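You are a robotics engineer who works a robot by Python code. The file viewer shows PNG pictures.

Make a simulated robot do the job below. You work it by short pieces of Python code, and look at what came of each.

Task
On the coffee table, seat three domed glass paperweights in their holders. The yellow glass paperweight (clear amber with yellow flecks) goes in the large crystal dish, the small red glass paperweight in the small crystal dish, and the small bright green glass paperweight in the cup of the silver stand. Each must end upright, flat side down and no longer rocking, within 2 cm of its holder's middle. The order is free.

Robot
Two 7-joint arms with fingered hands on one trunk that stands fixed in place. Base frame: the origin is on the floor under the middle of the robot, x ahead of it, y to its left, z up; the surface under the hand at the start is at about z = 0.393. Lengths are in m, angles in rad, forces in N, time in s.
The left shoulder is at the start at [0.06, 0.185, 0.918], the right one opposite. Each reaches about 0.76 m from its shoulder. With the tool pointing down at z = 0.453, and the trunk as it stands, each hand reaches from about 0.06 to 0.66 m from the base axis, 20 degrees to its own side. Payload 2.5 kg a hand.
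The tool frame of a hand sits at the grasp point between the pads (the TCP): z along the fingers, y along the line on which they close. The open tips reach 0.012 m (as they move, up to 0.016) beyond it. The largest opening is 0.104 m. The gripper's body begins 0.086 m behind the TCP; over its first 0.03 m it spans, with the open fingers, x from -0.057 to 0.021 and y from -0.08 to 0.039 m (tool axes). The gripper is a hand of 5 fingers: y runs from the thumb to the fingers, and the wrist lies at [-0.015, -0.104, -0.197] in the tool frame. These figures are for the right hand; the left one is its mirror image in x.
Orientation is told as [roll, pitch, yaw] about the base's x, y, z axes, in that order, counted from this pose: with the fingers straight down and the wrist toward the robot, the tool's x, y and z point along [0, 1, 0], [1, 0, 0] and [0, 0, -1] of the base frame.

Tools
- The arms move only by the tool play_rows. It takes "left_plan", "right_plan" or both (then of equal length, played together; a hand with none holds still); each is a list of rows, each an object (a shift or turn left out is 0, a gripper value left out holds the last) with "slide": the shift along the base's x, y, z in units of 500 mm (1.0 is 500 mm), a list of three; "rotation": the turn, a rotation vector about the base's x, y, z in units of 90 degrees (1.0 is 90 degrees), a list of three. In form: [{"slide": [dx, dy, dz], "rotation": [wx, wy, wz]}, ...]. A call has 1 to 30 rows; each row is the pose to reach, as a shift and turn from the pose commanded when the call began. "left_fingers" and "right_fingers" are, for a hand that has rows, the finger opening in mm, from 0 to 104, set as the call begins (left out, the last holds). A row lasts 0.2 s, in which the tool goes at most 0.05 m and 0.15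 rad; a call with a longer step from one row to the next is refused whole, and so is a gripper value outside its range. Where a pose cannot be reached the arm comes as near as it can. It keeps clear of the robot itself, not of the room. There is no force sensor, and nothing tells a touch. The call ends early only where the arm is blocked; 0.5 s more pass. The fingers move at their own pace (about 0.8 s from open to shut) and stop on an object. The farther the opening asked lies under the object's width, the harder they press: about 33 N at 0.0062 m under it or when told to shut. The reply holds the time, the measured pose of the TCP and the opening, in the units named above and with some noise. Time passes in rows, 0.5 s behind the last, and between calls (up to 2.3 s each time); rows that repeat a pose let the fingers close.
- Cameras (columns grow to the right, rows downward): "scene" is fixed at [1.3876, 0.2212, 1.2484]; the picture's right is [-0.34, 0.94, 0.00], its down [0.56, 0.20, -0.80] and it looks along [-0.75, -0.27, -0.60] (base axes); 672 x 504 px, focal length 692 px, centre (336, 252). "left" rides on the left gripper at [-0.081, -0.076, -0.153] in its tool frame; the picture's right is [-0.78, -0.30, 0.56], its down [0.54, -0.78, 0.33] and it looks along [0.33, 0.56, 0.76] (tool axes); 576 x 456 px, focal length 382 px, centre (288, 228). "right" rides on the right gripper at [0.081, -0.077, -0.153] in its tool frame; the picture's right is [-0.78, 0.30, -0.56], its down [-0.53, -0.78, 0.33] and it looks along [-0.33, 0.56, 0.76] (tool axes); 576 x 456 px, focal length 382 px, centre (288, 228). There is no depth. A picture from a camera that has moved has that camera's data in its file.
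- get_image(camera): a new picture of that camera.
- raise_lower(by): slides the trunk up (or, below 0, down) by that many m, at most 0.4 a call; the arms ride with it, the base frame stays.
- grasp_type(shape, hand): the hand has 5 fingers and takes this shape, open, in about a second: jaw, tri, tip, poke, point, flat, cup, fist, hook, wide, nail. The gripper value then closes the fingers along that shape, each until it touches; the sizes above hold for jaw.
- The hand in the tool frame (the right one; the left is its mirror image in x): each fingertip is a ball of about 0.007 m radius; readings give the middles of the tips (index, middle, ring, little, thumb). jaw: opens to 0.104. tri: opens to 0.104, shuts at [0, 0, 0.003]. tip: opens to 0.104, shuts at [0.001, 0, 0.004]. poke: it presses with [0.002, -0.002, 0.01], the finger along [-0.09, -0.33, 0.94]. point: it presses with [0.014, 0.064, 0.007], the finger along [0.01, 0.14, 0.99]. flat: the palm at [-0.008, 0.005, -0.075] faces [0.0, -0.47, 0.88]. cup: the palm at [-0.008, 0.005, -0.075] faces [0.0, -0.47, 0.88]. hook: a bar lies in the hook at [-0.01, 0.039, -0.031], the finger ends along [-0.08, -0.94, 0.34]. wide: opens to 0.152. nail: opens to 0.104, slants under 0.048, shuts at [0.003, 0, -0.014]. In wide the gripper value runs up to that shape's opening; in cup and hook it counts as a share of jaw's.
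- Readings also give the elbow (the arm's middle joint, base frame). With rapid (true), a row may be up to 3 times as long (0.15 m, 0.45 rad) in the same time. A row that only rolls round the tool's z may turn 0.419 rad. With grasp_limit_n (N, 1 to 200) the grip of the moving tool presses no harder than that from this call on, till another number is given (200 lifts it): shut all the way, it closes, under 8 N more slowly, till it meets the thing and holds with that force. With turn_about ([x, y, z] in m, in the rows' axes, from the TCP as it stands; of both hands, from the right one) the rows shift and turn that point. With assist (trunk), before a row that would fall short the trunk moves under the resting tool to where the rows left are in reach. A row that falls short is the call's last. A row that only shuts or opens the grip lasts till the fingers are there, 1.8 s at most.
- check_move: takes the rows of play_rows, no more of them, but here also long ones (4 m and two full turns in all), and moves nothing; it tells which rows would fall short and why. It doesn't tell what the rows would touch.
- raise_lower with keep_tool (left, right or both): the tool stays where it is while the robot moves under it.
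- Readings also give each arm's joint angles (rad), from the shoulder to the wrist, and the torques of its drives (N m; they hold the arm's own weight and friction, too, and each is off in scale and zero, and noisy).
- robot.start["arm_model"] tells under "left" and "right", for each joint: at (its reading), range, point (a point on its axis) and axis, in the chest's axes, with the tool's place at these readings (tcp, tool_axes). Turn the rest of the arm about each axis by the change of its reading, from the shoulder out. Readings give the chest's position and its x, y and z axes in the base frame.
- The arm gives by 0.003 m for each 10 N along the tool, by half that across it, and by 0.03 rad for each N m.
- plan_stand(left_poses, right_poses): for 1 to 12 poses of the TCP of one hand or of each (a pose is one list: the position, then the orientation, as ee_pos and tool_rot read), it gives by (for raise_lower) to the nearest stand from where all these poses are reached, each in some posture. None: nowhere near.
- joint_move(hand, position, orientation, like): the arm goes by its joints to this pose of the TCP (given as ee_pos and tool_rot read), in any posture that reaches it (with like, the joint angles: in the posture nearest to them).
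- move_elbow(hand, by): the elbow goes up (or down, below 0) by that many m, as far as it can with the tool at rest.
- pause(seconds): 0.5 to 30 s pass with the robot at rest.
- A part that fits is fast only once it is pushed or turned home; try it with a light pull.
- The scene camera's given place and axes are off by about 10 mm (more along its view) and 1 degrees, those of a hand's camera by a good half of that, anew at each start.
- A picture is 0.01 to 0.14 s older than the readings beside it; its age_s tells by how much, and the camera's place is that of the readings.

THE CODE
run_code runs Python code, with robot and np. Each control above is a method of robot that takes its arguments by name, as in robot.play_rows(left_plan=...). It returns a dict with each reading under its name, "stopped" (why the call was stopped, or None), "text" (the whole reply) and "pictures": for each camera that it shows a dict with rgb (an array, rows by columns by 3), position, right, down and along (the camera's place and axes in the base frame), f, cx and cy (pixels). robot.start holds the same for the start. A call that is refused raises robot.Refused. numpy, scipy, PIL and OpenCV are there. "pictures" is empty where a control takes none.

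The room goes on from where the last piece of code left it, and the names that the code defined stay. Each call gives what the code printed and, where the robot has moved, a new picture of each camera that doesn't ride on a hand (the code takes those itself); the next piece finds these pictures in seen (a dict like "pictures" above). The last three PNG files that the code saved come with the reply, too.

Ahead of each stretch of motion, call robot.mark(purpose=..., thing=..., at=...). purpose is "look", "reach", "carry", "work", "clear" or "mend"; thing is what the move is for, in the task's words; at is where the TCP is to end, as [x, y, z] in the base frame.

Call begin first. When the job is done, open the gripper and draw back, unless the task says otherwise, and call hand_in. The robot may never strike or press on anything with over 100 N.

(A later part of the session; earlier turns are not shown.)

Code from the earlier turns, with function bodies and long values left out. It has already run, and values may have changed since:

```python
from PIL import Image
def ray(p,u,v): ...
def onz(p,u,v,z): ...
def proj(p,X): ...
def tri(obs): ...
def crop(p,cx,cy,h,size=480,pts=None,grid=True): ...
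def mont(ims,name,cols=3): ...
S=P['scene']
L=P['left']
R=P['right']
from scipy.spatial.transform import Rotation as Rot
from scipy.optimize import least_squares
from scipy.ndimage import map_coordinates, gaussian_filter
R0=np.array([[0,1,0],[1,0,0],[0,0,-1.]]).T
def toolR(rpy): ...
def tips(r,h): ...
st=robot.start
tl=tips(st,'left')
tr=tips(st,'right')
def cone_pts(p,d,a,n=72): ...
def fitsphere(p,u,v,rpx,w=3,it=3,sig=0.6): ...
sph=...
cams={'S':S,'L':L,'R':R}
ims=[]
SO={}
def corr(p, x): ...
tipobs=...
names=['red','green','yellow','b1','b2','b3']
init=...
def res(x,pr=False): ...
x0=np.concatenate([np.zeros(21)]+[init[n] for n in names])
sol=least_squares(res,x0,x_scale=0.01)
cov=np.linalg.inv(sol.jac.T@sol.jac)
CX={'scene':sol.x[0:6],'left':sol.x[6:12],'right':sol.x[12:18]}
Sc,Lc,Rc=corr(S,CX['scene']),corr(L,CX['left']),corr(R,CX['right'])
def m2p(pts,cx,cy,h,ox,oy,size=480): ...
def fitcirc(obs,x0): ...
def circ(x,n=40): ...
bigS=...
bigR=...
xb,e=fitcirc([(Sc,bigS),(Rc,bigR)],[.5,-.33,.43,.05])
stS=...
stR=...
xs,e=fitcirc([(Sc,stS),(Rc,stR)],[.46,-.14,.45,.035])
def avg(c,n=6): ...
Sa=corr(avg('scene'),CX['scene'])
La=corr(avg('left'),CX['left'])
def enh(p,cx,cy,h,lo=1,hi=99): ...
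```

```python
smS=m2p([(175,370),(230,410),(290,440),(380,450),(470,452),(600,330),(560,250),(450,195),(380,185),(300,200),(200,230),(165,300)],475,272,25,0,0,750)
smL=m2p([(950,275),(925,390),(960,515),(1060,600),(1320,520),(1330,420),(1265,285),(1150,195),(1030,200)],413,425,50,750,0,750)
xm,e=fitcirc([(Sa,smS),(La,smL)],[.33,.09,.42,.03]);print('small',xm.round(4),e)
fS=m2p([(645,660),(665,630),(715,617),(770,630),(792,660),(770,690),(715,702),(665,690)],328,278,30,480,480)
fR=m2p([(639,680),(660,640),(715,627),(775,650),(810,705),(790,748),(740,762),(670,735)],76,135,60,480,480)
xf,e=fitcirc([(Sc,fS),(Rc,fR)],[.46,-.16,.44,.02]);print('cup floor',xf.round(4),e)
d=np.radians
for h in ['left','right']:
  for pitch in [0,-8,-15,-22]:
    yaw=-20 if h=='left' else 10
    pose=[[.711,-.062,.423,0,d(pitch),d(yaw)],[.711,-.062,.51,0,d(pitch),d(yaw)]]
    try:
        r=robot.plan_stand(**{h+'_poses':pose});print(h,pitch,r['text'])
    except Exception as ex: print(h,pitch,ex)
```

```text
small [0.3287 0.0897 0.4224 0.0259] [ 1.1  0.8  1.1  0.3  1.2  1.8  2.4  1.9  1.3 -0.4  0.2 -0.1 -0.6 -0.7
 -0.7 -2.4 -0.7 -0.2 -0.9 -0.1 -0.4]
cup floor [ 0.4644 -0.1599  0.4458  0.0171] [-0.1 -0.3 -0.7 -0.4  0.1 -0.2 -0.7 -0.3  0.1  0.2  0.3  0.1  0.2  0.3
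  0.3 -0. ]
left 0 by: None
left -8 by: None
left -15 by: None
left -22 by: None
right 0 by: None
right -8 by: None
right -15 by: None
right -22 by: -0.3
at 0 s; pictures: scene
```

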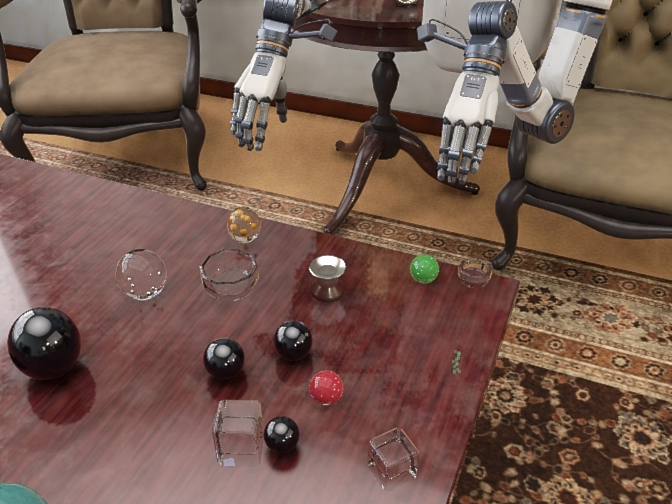

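```python
AM=st['arm_model']
def fk(h,q,cz=0.9189,allp=False):
    m=AM[h];Rm=np.eye(3);t=np.zeros(3);pts=[];axs=[]
    for i in range(7):
        p=np.array(m['point'][i]);a=np.array(m['axis'][i]);a=a/np.linalg.norm(a)
        pts.append(Rm@p+t);axs.append(Rm@a)
        Ri=Rot.from_rotvec(a*(q[i]-m['at'][i])).as_matrix()
        t=Rm@(p-Ri@p)+t;Rm=Rm@Ri
    c=np.array([0,0,cz])
    X=Rm@np.array(m['tcp'])+t+c;T=Rm@np.array(m['tool_axes']).T
    if allp: return X,T,np.array(pts)+c,np.array(axs)
    return X,T
def ik(h,X,T,cz,q0,w=0.002):
    rg=np.array(AM[h]['range'])
    def f(q):
        x,t=fk(h,q,cz);return np.concatenate([x-X,0.2*Rot.from_matrix(t@T.T).as_rotvec(),w*(q-q0)])
    s=least_squares(f,np.clip(q0,rg[:,0]+1e-3,rg[:,1]-1e-3),bounds=(rg[:,0],rg[:,1]))
    return s.x,np.linalg.norm(s.fun[:3]),np.linalg.norm(s.fun[3:6])/.2
for h in ['left','right']:
    q=np.array(AM[h]['at']);X,T,pts,axs=fk(h,q,allp=True);print(pts.round(3),X, (pts[5]-X)@T,(pts[6]-X)@T)
    for e in [.035,.1,.2,.3,.5]:
        q[3]=e;X,T,pts,axs=fk(h,q,allp=True);print(e,np.linalg.norm(pts[5]-pts[1]))
for h in ['left','right']:
  for cz in [.61,.67,.72,.77]:
    for pitch in [0,-10,-15,-20,-25,-30,-35,-40]:
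        yaw=-20 if h=='left' else 10
        q,e1,e2=ik(h,np.array([.711,-.062,.423]),toolR([0,d(pitch),d(yaw)]),cz,np.array(AM[h]['at']),w=.0002)
        print(h,cz,pitch,round(e1,4),round(e2,3),q.round(2))
        if e1<.0005 and q[3]>.6: break
```

```text
[[0.06  0.126 0.919]
 [0.06  0.185 0.919]
 [0.084 0.178 0.842]
 [0.156 0.152 0.668]
 [0.205 0.114 0.727]
 [0.278 0.051 0.876]
 [0.311 0.051 0.832]] [0.3819 0.0364 0.6782] [ 0.0150372  -0.10438492 -0.19725228] [ 0.0150328  -0.07136732 -0.15326548]
0.035 0.5307156624507786
0.1 0.5314330179460803
0.2 0.5314409637480665
0.3 0.5301210543005462
0.5 0.5235141944542268
[[ 0.06  -0.126  0.919]
 [ 0.06  -0.185  0.919]
 [ 0.034 -0.25   0.878]
 [-0.008 -0.407  0.78 ]
 [ 0.077 -0.397  0.792]
 [ 0.238 -0.341  0.836]
 [ 0.271 -0.341  0.793]] [ 0.3426 -0.326   0.6393] [-0.01502528 -0.10440745 -0.19718659] [-0.01500232 -0.07130745 -0.15328659]
0.035 0.5306502630202178
0.1 0.5313684043259262
0.2 0.5313776927291847
0.3 0.5300592848995166
0.5 0.5234558899558148
left 0.61 0 0.0326 0.146 [ 1.48 -0.33 -0.22  0.15  0.17 -0.84  0.03]
left 0.61 -10 0.0165 0.067 [ 1.45 -0.33 -0.11  0.15  0.06 -0.72  0.01]
left 0.61 -15 0.0084 0.032 [ 1.44 -0.33 -0.13  0.15  0.08 -0.66  0.  ]
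left 0.61 -20 0.0003 0.001 [ 1.42 -0.32 -0.22  0.15  0.16 -0.58  0.01]
left 0.61 -25 0.0 0.0 [ 1.19 -0.26 -0.34  0.55  0.15 -0.66  0.08]
left 0.61 -30 0.0 0.0 [ 1.09 -0.22 -0.4   0.7   0.13 -0.62  0.14]
left 0.67 0 0.0362 0.148 [ 1.38 -0.29 -0.67  0.15  0.55 -0.72  0.08]
left 0.67 -10 0.0209 0.074 [ 1.35 -0.29 -0.68  0.15  0.54 -0.59  0.08]
left 0.67 -15 0.0133 0.043 [ 1.32 -0.33 -0.12  0.15  0.03 -0.53 -0.  ]
left 0.67 -20 0.006 0.017 [ 1.3  -0.32 -0.23  0.15  0.13 -0.45  0.01]
left 0.67 -25 0.0 0.0 [ 1.2  -0.29 -0.33  0.29  0.17 -0.42  0.05]
left 0.67 -30 0.0 0.0 [ 1.07 -0.23 -0.45  0.51  0.14 -0.41  0.16]
left 0.67 -35 0.0 0.0 [ 1.   -0.18 -0.52  0.6   0.06 -0.33  0.3 ]
left 0.67 -40 0.0 0.0 [ 0.95 -0.17 -0.54  0.64 -0.1  -0.23  0.45]
left 0.72 0 0.0428 0.158 [ 1.28 -0.3  -0.58  0.15  0.42 -0.63  0.08]
left 0.72 -10 0.0287 0.088 [ 1.25 -0.29 -0.57  0.15  0.39 -0.49  0.08]
left 0.72 -15 0.022 0.06 [ 1.23 -0.29 -0.54  0.15  0.35 -0.41  0.08]
left 0.72 -20 0.0157 0.036 [ 1.21 -0.29 -0.58  0.15  0.36 -0.33  0.1 ]
left 0.72 -25 0.0101 0.018 [ 1.18 -0.28 -0.57  0.15  0.32 -0.23  0.12]
left 0.72 -30 0.0057 0.007 [ 1.14 -0.3  -0.3   0.15  0.12 -0.13  0.04]
left 0.72 -35 0.0029 0.002 [ 1.1  -0.29 -0.32  0.15 -0.15 -0.01  0.32]
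left 0.72 -40 0.0022 0.001 [ 1.06 -0.3  -0.09  0.15 -0.22  0.11  0.14]
left 0.77 0 0.0532 0.173 [ 1.2  -0.28 -0.69  0.15  0.47 -0.52  0.11]
left 0.77 -10 0.0409 0.105 [ 1.16 -0.28 -0.66  0.15  0.41 -0.38  0.13]
left 0.77 -15 0.0354 0.077 [ 1.16 -0.26 -0.97  0.15  0.62 -0.29  0.22]
left 0.77 -20 0.0305 0.053 [ 1.14 -0.25 -1.05  0.15  0.59 -0.21  0.32]
left 0.77 -25 0.0267 0.033 [ 1.11 -0.25 -1.    0.15  0.33 -0.12  0.52]
left 0.77 -30 0.0241 0.018 [ 1.05 -0.29 -0.33  0.15 -0.27 -0.04  0.43]
left 0.77 -35 0.023 0.009 [ 1.01 -0.3  -0.07  0.15 -0.2   0.07  0.09]
left 0.77 -40 0.0237 0.015 [ 0.98 -0.29 -0.14  0.15 -0.07  0.17  0.01]
right 0.61 0 0.0138 0.066 [ 1.52 -0.12 -0.62  0.15  0.58 -0.93  0.05]
right 0.61 -10 0.0 0.0 [ 1.33 -0.11 -0.24  0.45  0.18 -0.95  0.04]
right 0.61 -15 0.0 0.0 [ 1.19 -0.07 -0.27  0.71  0.17 -0.97  0.08]
right 0.67 0 0.0159 0.07 [ 1.4  -0.12 -0.56  0.15  0.5  -0.82  0.05]
right 0.67 -10 0.0 0.0 [ 1.29 -0.13 -0.22  0.29  0.16 -0.76  0.02]
right 0.67 -15 0.0 0.0 [ 1.11 -0.09 -0.26  0.61  0.14 -0.81  0.06]
right 0.72 0 0.0211 0.085 [ 1.31 -0.12 -0.64  0.15  0.54 -0.71  0.06]
right 0.72 -10 0.0052 0.018 [ 1.27 -0.12 -0.49  0.15  0.41 -0.57  0.04]
right 0.72 -15 0.0 0.0 [ 1.12 -0.12 -0.22  0.39  0.13 -0.6   0.03]
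right 0.72 -20 0.0 0.0 [ 0.99 -0.09 -0.23  0.6   0.09 -0.59  0.05]
right 0.72 -25 0.0 0.0 [ 0.9  -0.09 -0.21  0.71  0.06 -0.52  0.05]
right 0.77 0 0.03 0.106 [ 1.22 -0.11 -0.67  0.15  0.54 -0.59  0.08]
right 0.77 -10 0.0156 0.045 [ 1.18 -0.11 -0.61  0.15  0.47 -0.44  0.08]
right 0.77 -15 0.0089 0.022 [ 1.15 -0.11 -0.54  0.15  0.39 -0.36  0.08]
right 0.77 -20 0.0028 0.005 [ 1.12 -0.13 -0.33  0.15  0.23 -0.26  0.03]
right 0.77 -25 0.0 0.0 [ 0.98 -0.13 -0.12  0.34  0.06 -0.25 -0.03]
right 0.77 -30 0.0 0.0 [ 0.9  -0.13 -0.06  0.45  0.08 -0.18 -0.13]
right 0.77 -35 0.0 0.0 [ 0.85 -0.12 -0.1   0.47  0.23 -0.07 -0.25]
right 0.77 -40 0.0 0.0 [ 0.83 -0.09 -0.23  0.43  0.3   0.08 -0.18]
at 0 s; pictures: none, as the robot has not moved
```

```python
Ra=corr(avg('right',8),CX['right']);Sa=corr(avg('scene',8),CX['scene'])
for z in [.394,.40,.41,.42,.43,.444]: print(z,proj(Ra,[xb[0],xb[1],z]).round(1),proj(Sa,[xb[0],xb[1],z]).round(1))
mont([crop(enh(Ra,247,198,50,1,99.5),247,198,60,size=750),crop(enh(Sa,230,275,28,2,98),230,274,36,size=750)],'a.png',2)
B={n:sol.x[21+4*i:25+4*i] for i,n in enumerate(names)}
def sph_pts(p,X,r,n=40):
    v=np.array(X)-p['position'];D=np.linalg.norm(v);return cone_pts(p,v/D,np.arcsin(r/D),n)
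ims=[]
for p,n,h in [(La,'b1',45),(Ra,'b1',45),(Ra,'b2',45),(La,'b3',30),(Sa,'b3',30),(Sa,'b2',30)]:
    X=B[n][:3].copy();X[2]=2*.394-X[2];c=proj(p,X).round().astype(int)
    ims.append(crop(enh(p,c[0],c[1],h-10,5,90),c[0],c[1],h,pts=sph_pts(p,X,B[n][3])))
mont(ims,'b.png')
```

```text
0.394 [234.5 210.9] [231.2 286.2]
0.4 [236.7 209.2] [230.9 283.8]
0.41 [240.3 206.3] [230.4 279.8]
0.42 [244.1 203.2] [229.9 275.8]
0.43 [248. 200.] [229.4 271.7]
0.444 [253.7 195.4] [228.7 265.9]
at 0 s; pictures: a.png, b.png
```

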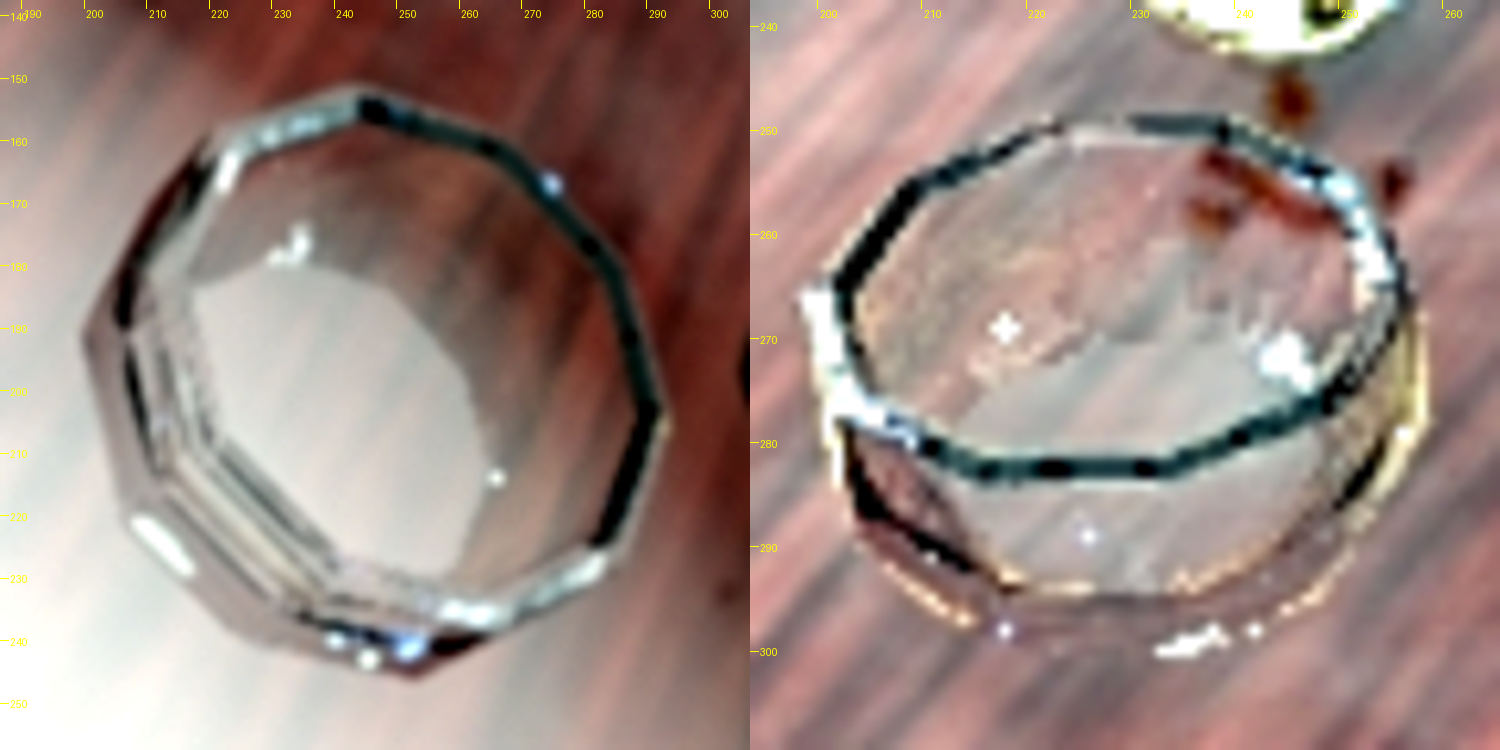

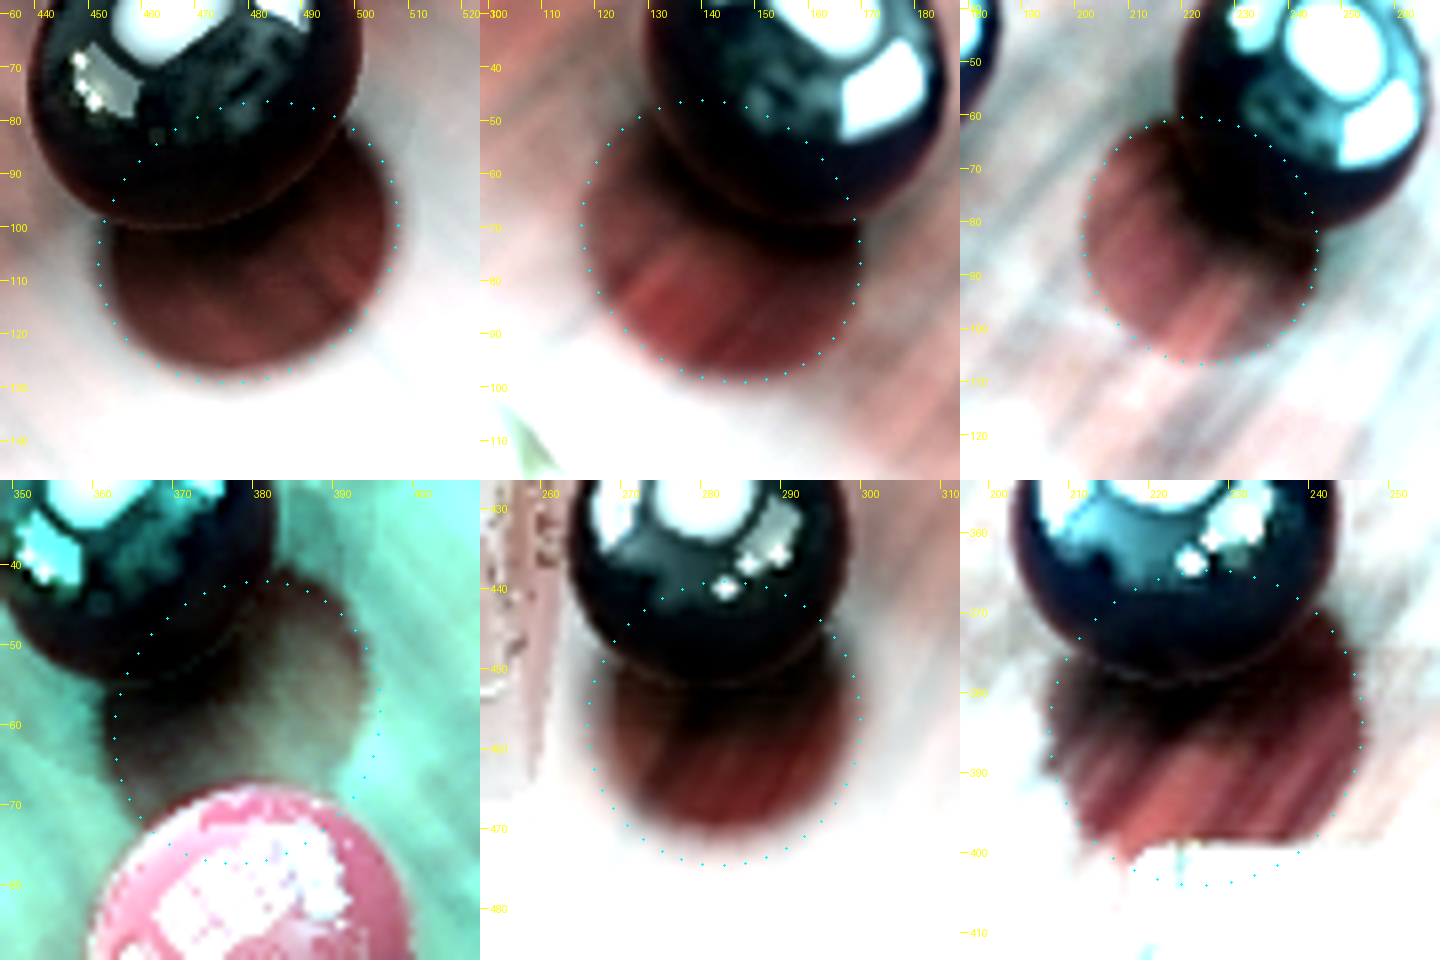

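```python
rimR=m2p([(232,152),(370,105),(495,148),(610,268),(652,410),(605,545),(480,610),(345,570),(200,455),(165,290)],247,198,60,0,0,750)
rimS=m2p([(912,190),(1060,135),(1220,128),(1345,185),(1392,290),(1325,405),(1165,467),(985,472),(850,420),(835,300)],230,274,36,750,0,750)
xb2,e=fitcirc([(Sa,rimS),(Ra,rimR)],[.5,-.33,.43,.05]);print('big rim',xb2.round(4),e)
flR=m2p([(195,288),(250,270),(310,265),(395,290),(465,380),(485,460),(460,560)],247,198,60,0,0,750)
flS=m2p([(960,420),(1020,380),(1100,340),(1310,410),(1320,450)],230,274,36,750,0,750)
for z in [.396,.40,.404,.408,.412,.416]:
    print(z,[round(np.linalg.norm(onz(Ra,u,v,z)[:2]-xb2[:2])*1000,1) for u,v in flR],[round(np.linalg.norm(onz(Sa,u,v,z)[:2]-xb2[:2])*1000,1) for u,v in flS])
print(fitcirc([(Sa,flS),(Ra,flR)],[.52,-.33,.40,.035]))
```

```text
big rim [ 0.5205 -0.3375  0.4449  0.0507] [ 0.8  0.3  1.   0.1 -0.4  0.2 -0.6  0.4  2.1 -0.2 -1.  -0.3 -0.1  0.
 -0.1 -0.9 -0.4 -1.7  2.1  0.1]
0.396 [np.float64(38.3), np.float64(38.7), np.float64(41.1), np.float64(45.2), np.float64(43.6), np.float64(41.8), np.float64(39.4)] [np.float64(44.3), np.float64(45.6), np.float64(50.6), np.float64(39.9), np.float64(35.5)]
0.4 [np.float64(37.8), np.float64(37.1), np.float64(38.8), np.float64(42.1), np.float64(40.5), np.float64(39.3), np.float64(38.3)] [np.float64(40.8), np.float64(41.1), np.float64(45.5), np.float64(37.3), np.float64(34.4)]
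0.404 [np.float64(37.4), np.float64(35.8), np.float64(36.5), np.float64(39.0), np.float64(37.4), np.float64(36.8), np.float64(37.4)] [np.float64(37.6), np.float64(36.7), np.float64(40.5), np.float64(35.3), np.float64(33.9)]
0.408 [np.float64(37.3), np.float64(34.6), np.float64(34.3), np.float64(36.0), np.float64(34.3), np.float64(34.4), np.float64(36.7)] [np.float64(34.9), np.float64(32.4), np.float64(35.4), np.float64(33.8), np.float64(34.1)]
0.412 [np.float64(37.4), np.float64(33.7), np.float64(32.4), np.float64(33.0), np.float64(31.2), np.float64(32.1), np.float64(36.2)] [np.float64(32.7), np.float64(28.5), np.float64(30.4), np.float64(33.0), np.float64(35.0)]
0.416 [np.float64(37.7), np.float64(33.0), np.float64(30.5), np.float64(30.0), np.float64(28.1), np.float64(30.0), np.float64(35.9)] [np.float64(31.1), np.float64(24.9), np.float64(25.4), np.float64(32.9), np.float64(36.6)]
(array([ 0.5207758 , -0.33781486,  0.40583118,  0.03604531]), array([-0. , -0.8,  1.1, -0.6, -0.9,  1.2, -0.6, -0.5,  1. , -0.4, -0.6,
        0.6]))
at 0 s; pictures: none, as the robot has not moved
```

```python
from scipy.interpolate import CubicSpline, PchipInterpolator
cmd={h:[np.array(AM[h]['tcp'])+np.array(st['chest position'])*[0,0,1],np.array(AM[h]['tool_axes']).T] for h in ['left','right']}
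for h in cmd:
    u,s_,vt=np.linalg.svd(cmd[h][1]);cmd[h][1]=u@vt
def path(h,wps,n=None,v=0.04,w=0.11):
    # smooth path through waypoints [(pos,R),...]; returns list of (pos,R)
    X0,T0=cmd[h]
    Z=np.array([np.zeros(6)]+[np.concatenate([np.array(X)-X0,Rot.from_matrix(T@T0.T).as_rotvec()]) for X,T in wps])
    seg=np.maximum(np.linalg.norm(np.diff(Z[:,:3],axis=0),axis=1)/v,np.linalg.norm(np.diff(Z[:,3:],axis=0),axis=1)/w)+1e-6
    s=np.concatenate([[0],np.cumsum(seg)]);sp=PchipInterpolator(s,Z)
    ss=np.linspace(0,s[-1],400);D=np.diff(sp(ss),axis=0)
    a=np.concatenate([[0],np.cumsum(np.maximum(np.linalg.norm(D[:,:3],axis=1)/v,np.linalg.norm(D[:,3:],axis=1)/w)+1e-9)])
    if n is None: n=int(np.ceil(a[-1]))+3
    k=min(3,n/2);t=np.linspace(0,n,n*50+1);vel=np.minimum(1,np.minimum(t,n-t)/k);pos=np.cumsum(vel);pos=(pos-pos[0])/(pos[-1]-pos[0])
    out=[]
    for i in range(1,n+1):
        z=sp(np.interp(pos[i*50]*a[-1],a,ss));out.append((X0+z[:3],Rot.from_rotvec(z[3:]).as_matrix()@T0))
    return out
def rows(h,pl):
    X0,T0=cmd[h]
    return [{'slide':((X-X0)/.5).tolist(),'rotation':(Rot.from_matrix(T@T0.T).as_rotvec()/(np.pi/2)).tolist()} for X,T in pl]
def show(r,hs=('left','right')):
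    print('t',r['clock'],'stopped',r['stopped'],'chest',r['chest position'])
    for h in hs:
        print(h,r[h+'_ee_pos'],r[h+'_tool_rot'],'err mm',((np.array(r[h+'_ee_pos'])-cmd[h][0])*1000).round(1),'w',r[h+'_width'],'elbow',r[h+'_elbow'])
        print('   q',r[h+'_joint angles'],'tau',r[h+'_joint torques']);print('   tips',r[h+'_fingertips'])
def play(left=None,right=None,**kw):
    global last
    pl={h:p for h,p in [('left',left),('right',right)] if p is not None}
    r=robot.play_rows(**{h+'_plan':rows(h,p) for h,p in pl.items()},**kw)
    for h,p in pl.items(): cmd[h]=[np.array(p[-1][0]),p[-1][1]]
    last=r;show(r,list(pl));
    if r['stopped']: print(r['text'])
    return r
def check(left=None,right=None):
    pl={h:p for h,p in [('left',left),('right',right)] if p is not None}
    print(robot.check_move(**{h+'_plan':rows(h,p) for h,p in pl.items()})['text'])
Yaw=lambda a: toolR([0,0,np.radians(a)])
G=B['green'][:3]
Tg=Yaw(-30)
check(left=path('left',[(G+[0,0,.08],Tg),(G,Tg),(G+[0.01,-0.02,.09],Tg),([.4645,-.16,.51],Yaw(-40)),([.4645,-.16,.47],Yaw(-40))]))
robot.mark(purpose='reach',thing='small bright green glass paperweight',at=[.363,0,.419])
r=robot.grasp_type(shape='tri',hand='left');show(r,['left'])
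r=play(left=path('left',[(G+[0,0,.085],Tg)]),left_fingers=80)
L1=avg('left',4);Image.fromarray(L1['rgb']).resize((1152,912),Image.LANCZOS).save('l.png');st1=r
```

```text
every row is in reach
left fingertips at the last pose, as now bent (base frame): [[0.505, -0.202, 0.467], [0.517, -0.19, 0.466], [0.528, -0.177, 0.47], [0.536, -0.164, 0.489], [0.419, -0.122, 0.468]]
t 0.9 stopped None chest [0.0002, 0.0002, 0.9189]
left [0.3813, 0.0374, 0.6776] [0.0, 0.0, 0.0] err mm [-0.6  1.  -0.6] w 0.102 elbow [0.156, 0.1536, 0.6673]
   q [0.302, -0.084, -0.567, 2.276, -0.278, -2.007, 0.4] tau [6.19, -2.71, 0.52, 2.87, -0.16, 0.71, 0.09]
   tips [[-0.0082, 0.0579, 0.0028], [0.0088, 0.0589, 0.0036], [0.0253, -0.0078, -0.0502], [0.0362, -0.0097, -0.0563], [-0.0002, -0.0591, 0.002]]
t 3.0 stopped None chest [0.0002, 0.0002, 0.919]
left [0.3625, -0.0023, 0.5061] [-0.002, 0.003, -0.523] err mm [-0.6 -2.4  1.2] w 0.0809 elbow [0.1111, 0.257, 0.6605]
   q [0.143, 0.323, -0.803, 1.946, 0.112, -1.197, 0.375] tau [5.38, -0.36, 2.14, 3.73, -0.09, 0.78, 0.05]
   tips [[-0.0078, 0.0473, 0.0041], [0.009, 0.0468, 0.0037], [0.0251, -0.0067, -0.0557], [0.0375, -0.0076, -0.0614], [-0.0002, -0.0481, 0.0038]]
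at 3 s; pictures: scene, l.png
```

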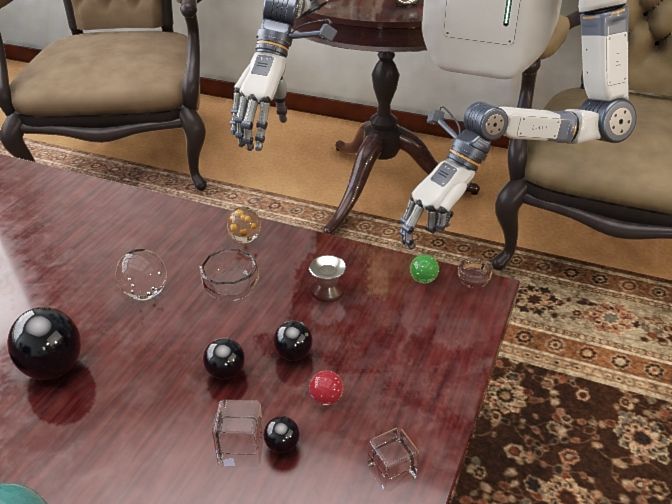

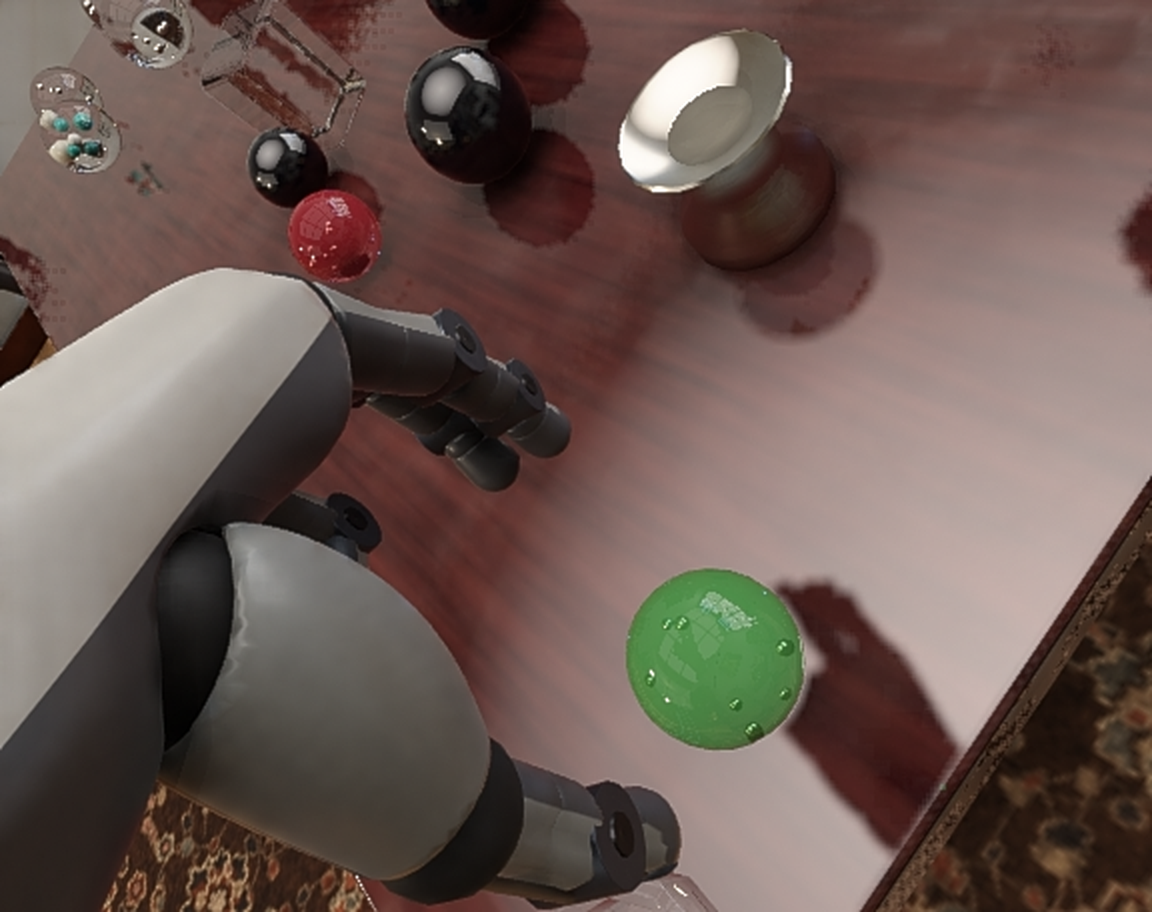

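```python
def avgr(c,n=4):
    rs=[robot.get_image(camera=c) for i in range(n)];ps=[r['pictures'][c] for r in rs]
    q=dict(ps[-1]);q['rgb']=np.mean([p['rgb'] for p in ps],0).round().astype(np.uint8)
    for k in ['position','right','down','along']: q[k]=np.mean([p[k] for p in ps],0)
    return q,rs
L1,rs=avgr('left',6);print(rs[0].keys())
for r in rs: print(r.get('left_ee_pos'),r['pictures']['left']['position'])
V={'S':('scene',Sa if False else S),'L':('left',L),'R':('right',R),'L1':('left',L1)}
def addsph(vn,ns,show_=True):
    cam,p=V[vn];pc=corr(p,CX[cam]);ims=[]
    for n in ns:
        X=B[n][:3];uv=proj(pc,X);D=np.linalg.norm(X-pc['position']);dd=(X-pc['position'])/D
        rpx=np.tan(np.arcsin(B[n][3]/D))*p['f']/(dd@pc['along'])**1.5
        x=fitsphere(p,uv[0],uv[1],rpx,w=6,it=5);SO[n,vn]=x;print(n,vn,x.round(4),'pred',uv.round(1),round(np.arcsin(B[n][3]/D),4))
        ims.append(crop(p,int(x[0]),int(x[1]),int(rpx*1.4),size=360,pts=cone_pts(p,ray(p,x[0],x[1]),x[2],36),grid=False))
    mont(ims,'b.png',4)
addsph('L1',['green','red','b1','b3'])
L1c=corr(L1,CX['left'])
mont([crop(L1c,352,60,55,pts=np.vstack([proj(L1c,circ(xs)),proj(L1c,circ(xf))]),size=660),crop(L1c,260,220,40,pts=proj(L1c,tips(st1,'left')),size=660)],'a.png',2)
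```

```text
dict_keys(['stopped', 'text', 'taken', 'pictures'])
None [ 0.2566 -0.0339  0.6581]
None [ 0.2566 -0.0339  0.6581]
None [ 0.2566 -0.0339  0.6581]
None [ 0.2566 -0.0339  0.6581]
None [ 0.2566 -0.0339  0.6581]
None [ 0.2566 -0.0339  0.6581]
green L1 [3.561197e+02 3.279032e+02 1.090000e-01] pred [358.6 329.1] 0.1089
red L1 [1.669657e+02 1.170328e+02 5.210000e-02] pred [169.  119.3] 0.0532
b1 L1 [2.362939e+02 6.109290e+01 6.890000e-02] pred [236.8  61.2] 0.0714
b3 L1 [1.460765e+02 8.398230e+01 3.860000e-02] pred [146.   85.3] 0.0428
at 3 s; pictures: b.png, a.png
```

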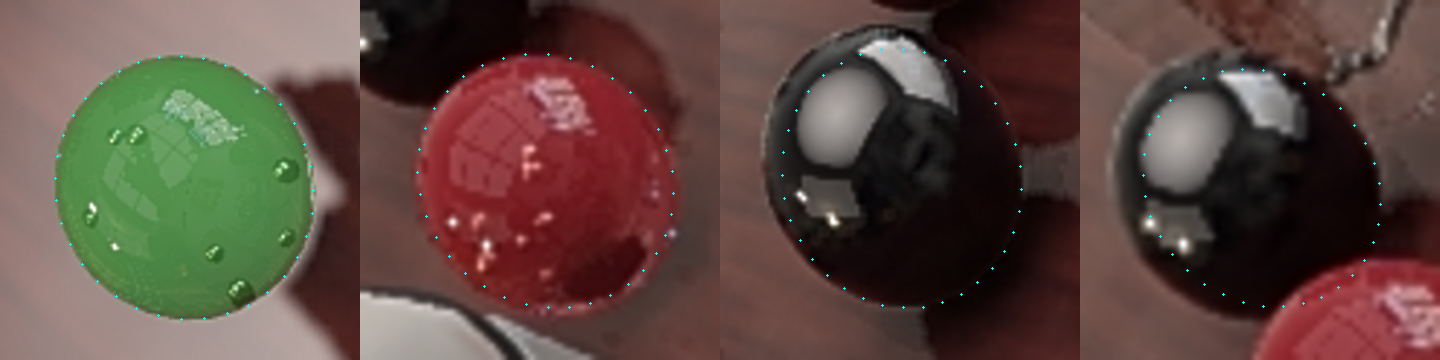

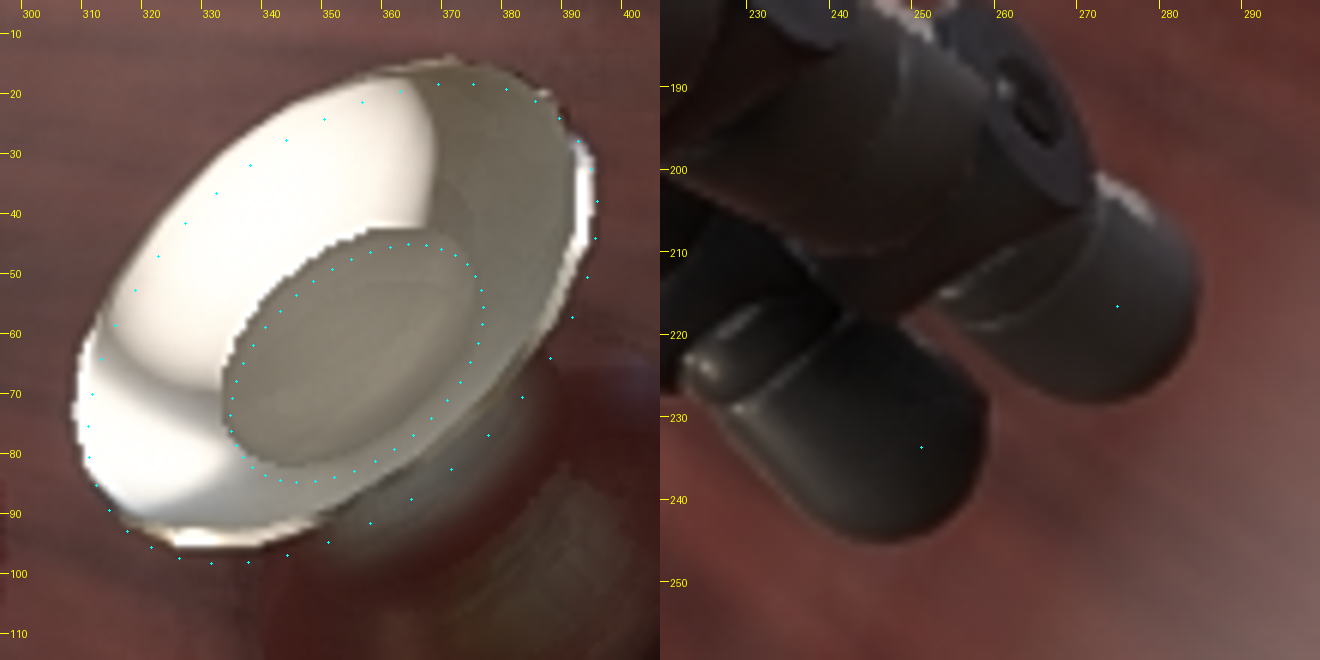

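```python
x=fitsphere(L1,234,57.5,32.5,w=2);SO['b1','L1']=x;print(x)
x=fitsphere(L1,143.5,83,19.5,w=2);SO['b3','L1']=x;print(x)
stL1=m2p([(73,410),(90,330),(140,235),(220,150),(310,98),(400,66),(460,58),(545,92),(594,165),(592,240),(548,335),(480,415),(400,475),(300,532),(220,548),(140,530),(85,470)],352,60,55,0,0,660)
fL1=m2p([(222,380),(240,325),(280,275),(330,243),(400,227),(455,250),(473,295),(455,355),(410,415),(350,455),(295,465),(240,440)],352,60,55,0,0,660)
CO={'srim':[('S',stS),('R',stR),('L1',stL1)],'sfloor':[('S',fS),('R',fR),('L1',fL1)],'brim':[('S',rimS),('R',rimR)],'bfloor':[('S',flS),('R',flR)],'mrim':[('S',smS),('L',smL)]}
CI={'srim':xs,'sfloor':xf,'brim':xb2,'bfloor':np.array([.5207,-.3378,.4058,.036]),'mrim':xm}
TO=[(c,h,i,u,v,st) for c,h,i,u,v in tipobs]+[('L1','left',0,272,215.5,st1),('L1','left',1,246.5,232.5,st1)]
def BA(pr=True):
    global CX,B,CI,VC
    vn=list(V);cn=list(CO);o1=21;o2=o1+4*len(names);o3=o2+4*len(cn)
    def cams_(x):
        cx={'scene':x[0:6],'left':x[6:12],'right':x[12:18]}
        return cx,{k:corr(V[k][1],cx[V[k][0]]+x[o3+6*i:o3+6*i+6]) for i,k in enumerate(vn)}
    def f(x,pr=False):
        cx,C=cams_(x);off=x[18:21]
        r=list(x[0:3]/[.007,.007,.012])+list(x[3:6]/.014)+list(x[6:9]/.004)+list(x[9:12]/.008)+list(x[12:15]/.004)+list(x[15:18]/.008)+list(off/[.001,.003,.003])
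        for i,k in enumerate(vn): r+=list(x[o3+6*i:o3+6*i+6]/(np.array([.0006]*3+[.0015]*3) if V[k][0]!='scene' else 1e-5))
        for i,n in enumerate(names):
            X=x[o1+4*i:o1+3+4*i];rad=x[o1+3+4*i]
            for c in vn:
                if (n,c) in SO:
                    o=SO[n,c];e=proj(C[c],X)-o[:2];ea=(np.arcsin(rad/np.linalg.norm(X-C[c]['position']))-o[2])*C[c]['f']
                    r+=list(e/.5)+[ea/.4]
                    if pr and max(abs(e).max(),abs(ea))>.6: print(n,c,e.round(2),round(ea,2))
            if pr: print('  ',n,X.round(4),round(rad,4),'bottom',round(X[2]-rad,4))
        for i,n in enumerate(cn):
            y=x[o2+4*i:o2+4*i+4];ee=[]
            for c,pts in CO[n]:
                p=C[c];uv=np.array(pts);D=p['along']+np.outer((uv[:,0]-p['cx'])/p['f'],p['right'])+np.outer((uv[:,1]-p['cy'])/p['f'],p['down'])
                X=p['position']+D*((y[2]-p['position'][2])/D[:,2])[:,None]
                e=(np.linalg.norm(X[:,:2]-y[:2],axis=1)-y[3])*p['f']/np.linalg.norm(X-p['position'],axis=1);r+=list(e/1.5);ee.append(round(float(np.sqrt(np.mean(e**2))),1))
            if pr: print('  ',n,y.round(4),ee)
        for c,h,i,u,v,s_ in TO:
            o=off*[1 if h=='right' else -1,1 if i<4 else -1,1]
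            X=tips(s_,h)[i]+toolR(s_[h+'_tool_rot'])@o
            e=proj(C[c],X)-[u,v];r+=list(e/(1.2 if V[c][0]=='scene' else 2.5))
        return np.array(r)
    x0=np.concatenate([CX['scene'],CX['left'],CX['right'],np.zeros(3)]+[B[n] for n in names]+[CI[n] for n in cn]+[np.zeros(6*len(vn))])
    s=least_squares(f,x0,x_scale=.01,loss='soft_l1');f(s.x,pr)
    CX,VC=cams_(s.x);B={n:s.x[o1+4*i:o1+4*i+4] for i,n in enumerate(names)};CI={n:s.x[o2+4*i:o2+4*i+4] for i,n in enumerate(cn)}
    print(s.x[:21].round(4),round(s.cost,1))
BA()
print((B['green'][:3]-st1['left_ee_pos'])@toolR(st1['left_tool_rot']))
```

```text
[2.34250009e+02 5.83734342e+01 7.37509632e-02]
[1.44145264e+02 8.40777434e+01 4.29302520e-02]
   red [ 0.7078 -0.0635  0.4225] 0.0264 bottom 0.3962
   green [ 0.3638 -0.001   0.4212] 0.0272 bottom 0.394
   yellow [ 0.3732 -0.3826  0.4316] 0.035 bottom 0.3966
   b1 [ 0.6384 -0.1519  0.4281] 0.0326 bottom 0.3955
   b2 [ 0.7154 -0.2408  0.4271] 0.0326 bottom 0.3944
   b3 [ 0.8145 -0.0905  0.4217] 0.0257 bottom 0.396
   srim [ 0.464  -0.1601  0.4546  0.0338] [0.6, 1.1, 0.6]
   sfloor [ 0.4639 -0.1598  0.4469  0.017 ] [0.5, 0.3, 0.6]
   brim [ 0.5193 -0.3363  0.446   0.0503] [0.8, 0.9]
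   bfloor [ 0.5197 -0.3367  0.4068  0.0358] [0.8, 0.8]
   mrim [0.3298 0.0875 0.4233 0.0256] [1.3, 0.9]
[ 0.0036 -0.0054  0.0006 -0.0144 -0.023  -0.0126  0.0028  0.0001  0.0122
 -0.0013 -0.0056 -0.0057 -0.0015  0.0037 -0.0023 -0.0066 -0.0133 -0.0066
  0.0014  0.0001 -0.0023] 33.2
[0.00193434 0.00078169 0.08487951]
at 3 s; pictures: none, as the robot has not moved
```

```python
G=B['green'][:3]
r=play(left=path('left',[(G+[0,0.001,.0025],Tg)],v=.03))
L2,_=avgr('left',4);V['L2']=('left',L2);st2=r
addsph('L2',['green'])
Image.fromarray(L2['rgb']).resize((1152,912),Image.LANCZOS).save('l.png')
def ball_in_tool(p,cam,x,rad,r):
    pc=corr(p,CX[cam]);X=pc['position']+ray(pc,x[0],x[1])*rad/np.sin(x[2])
    return X.round(4),((X-r[cam+'_ee_pos'])@toolR(r[cam+'_tool_rot'])).round(4)
print(ball_in_tool(L2,'left',SO['green','L2'],B['green'][3],r))
```

```text
t 4.6 stopped None chest [0.0002, 0.0002, 0.919]
left [0.3649, 0.0004, 0.4221] [-0.002, 0.005, -0.522] err mm [ 1.1  0.4 -1.6] w 0.0809 elbow [0.1016, 0.2482, 0.6593]
   q [0.106, 0.288, -0.824, 1.635, 0.058, -0.887, 0.37] tau [5.52, -1.23, 1.46, 4.27, -0.12, 0.82, 0.06]
   tips [[-0.0078, 0.0473, 0.0041], [0.009, 0.0468, 0.0037], [0.0251, -0.0067, -0.0557], [0.0375, -0.0076, -0.0614], [-0.0002, -0.0481, 0.0038]]
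green L2 [2.862105e+02 3.007086e+02 1.515000e-01] pred [286.9 303.3] 0.1546
(array([ 0.3667, -0.0012,  0.4187]), array([-0.0005,  0.0023,  0.0034]))
at 5 s; pictures: scene, b.png, l.png
```

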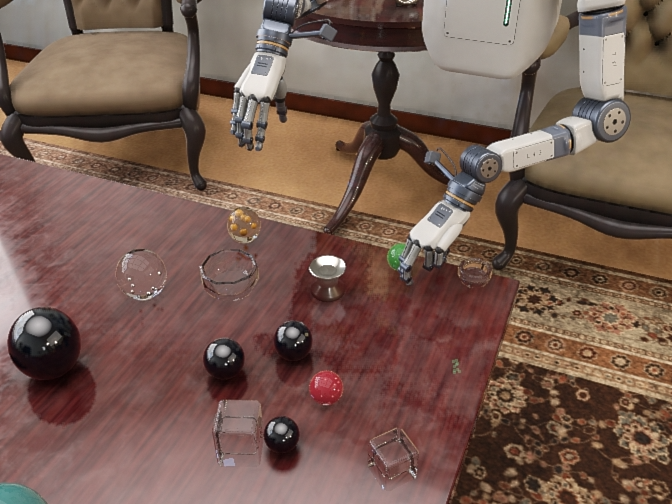

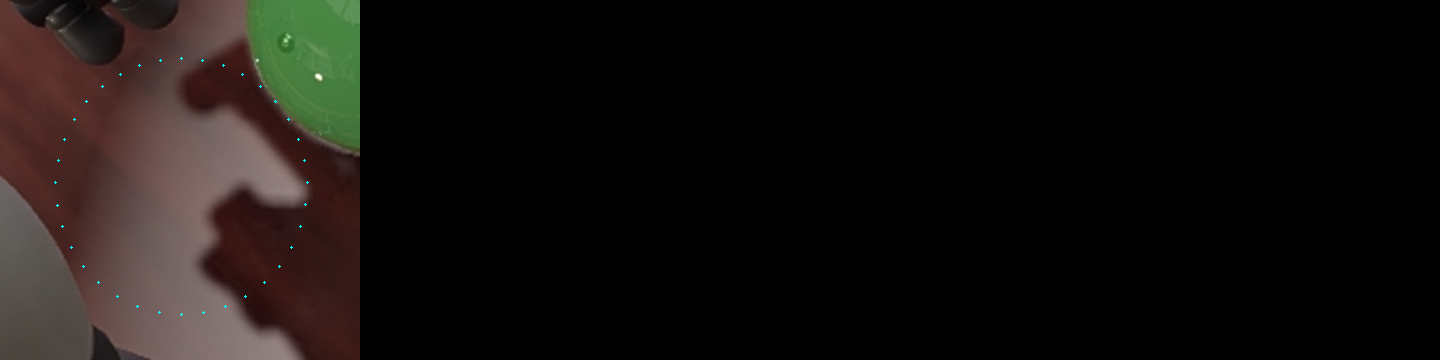

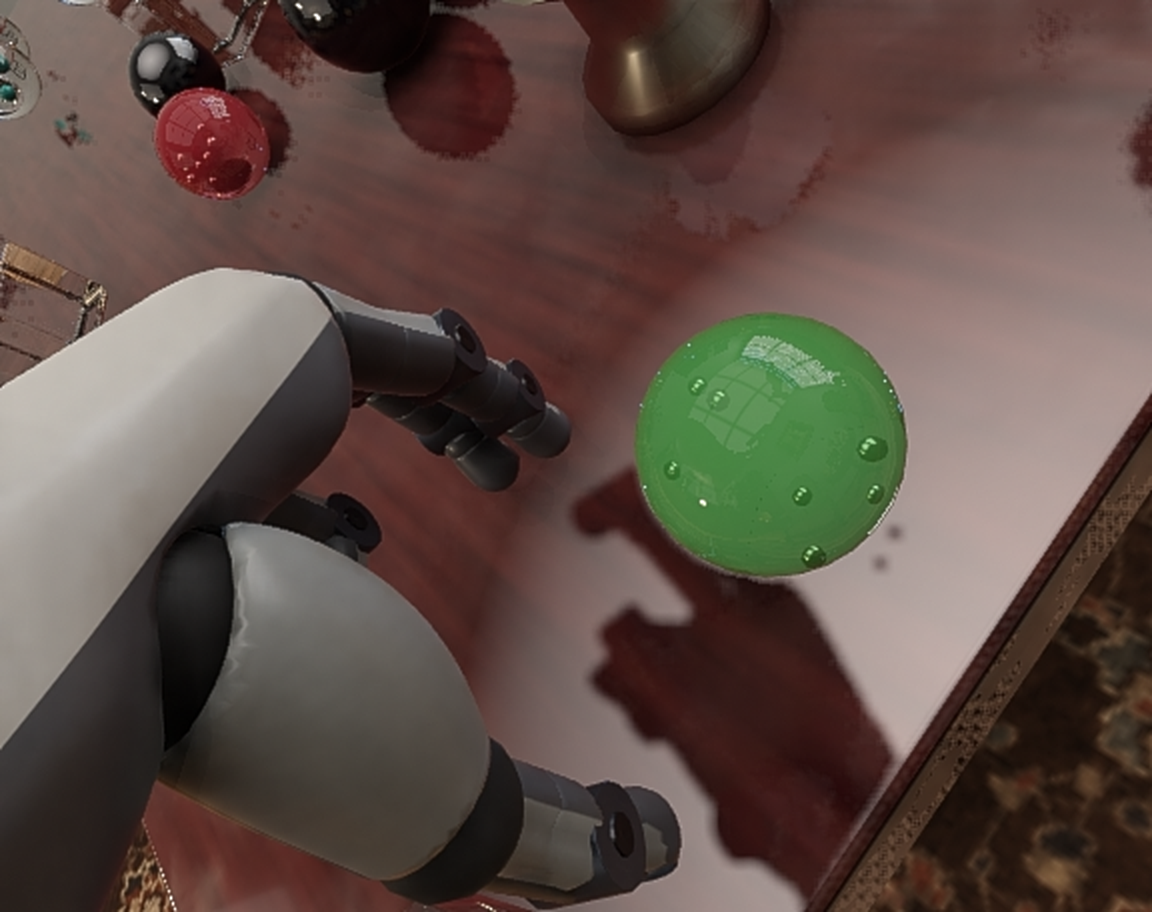

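```python
del SO['green','L2']
L2b,_=avgr('left',4);S2,_=avgr('scene',6)
print(np.abs(L2b['rgb'].astype(int)-L2['rgb']).mean())
x=fitsphere(L2b,385.5,222,66,w=4,it=4);print(x,ball_in_tool(L2b,'left',x,B['green'][3],st2));xg2=x
S2c=corr(S2,CX['scene']);L2c=corr(L2b,CX['left'])
Xg2=ball_in_tool(L2b,'left',x,B['green'][3],st2)[0]
T=toolR(st2['left_tool_rot']);E=np.array(st2['left_ee_pos'])
for xx in [.015,.02,.025,.03]:
    dd=ray(L2c,176,259)@T;o=(L2c['position']-E)@T;print(xx,(o+dd*(xx-o[0])/dd[0]).round(4))
mont([crop(S2c,420,250,45,size=720,pts=np.vstack([proj(S2c,tips(st2,'left')),sph_pts(S2c,Xg2,.0272),sph_pts(S2c,B['green'][:3],.0272,20)])),crop(L2c,200,250,70,size=720,pts=proj(L2c,tips(st2,'left')))],'a.png',2)
mont([crop(L1,356,328,55,size=720),crop(L2b,385,222,80,size=720)],'b.png',2)
Rr,_=avgr('right',2);Image.fromarray(Rr['rgb']).save('r.png')
```

```text
1.1352961033950617
[3.81963986e+02 2.22333662e+02 1.66429448e-01] (array([ 0.3444, -0.0533,  0.4219]), array([-0.0568,  0.009 ,  0.0003]))
0.015 [ 0.015   0.0189 -0.046 ]
0.02 [ 0.02    0.0236 -0.0409]
0.025 [ 0.025   0.0284 -0.0358]
0.03 [ 0.03    0.0331 -0.0307]
at 5 s; pictures: a.png, b.png, r.png
```

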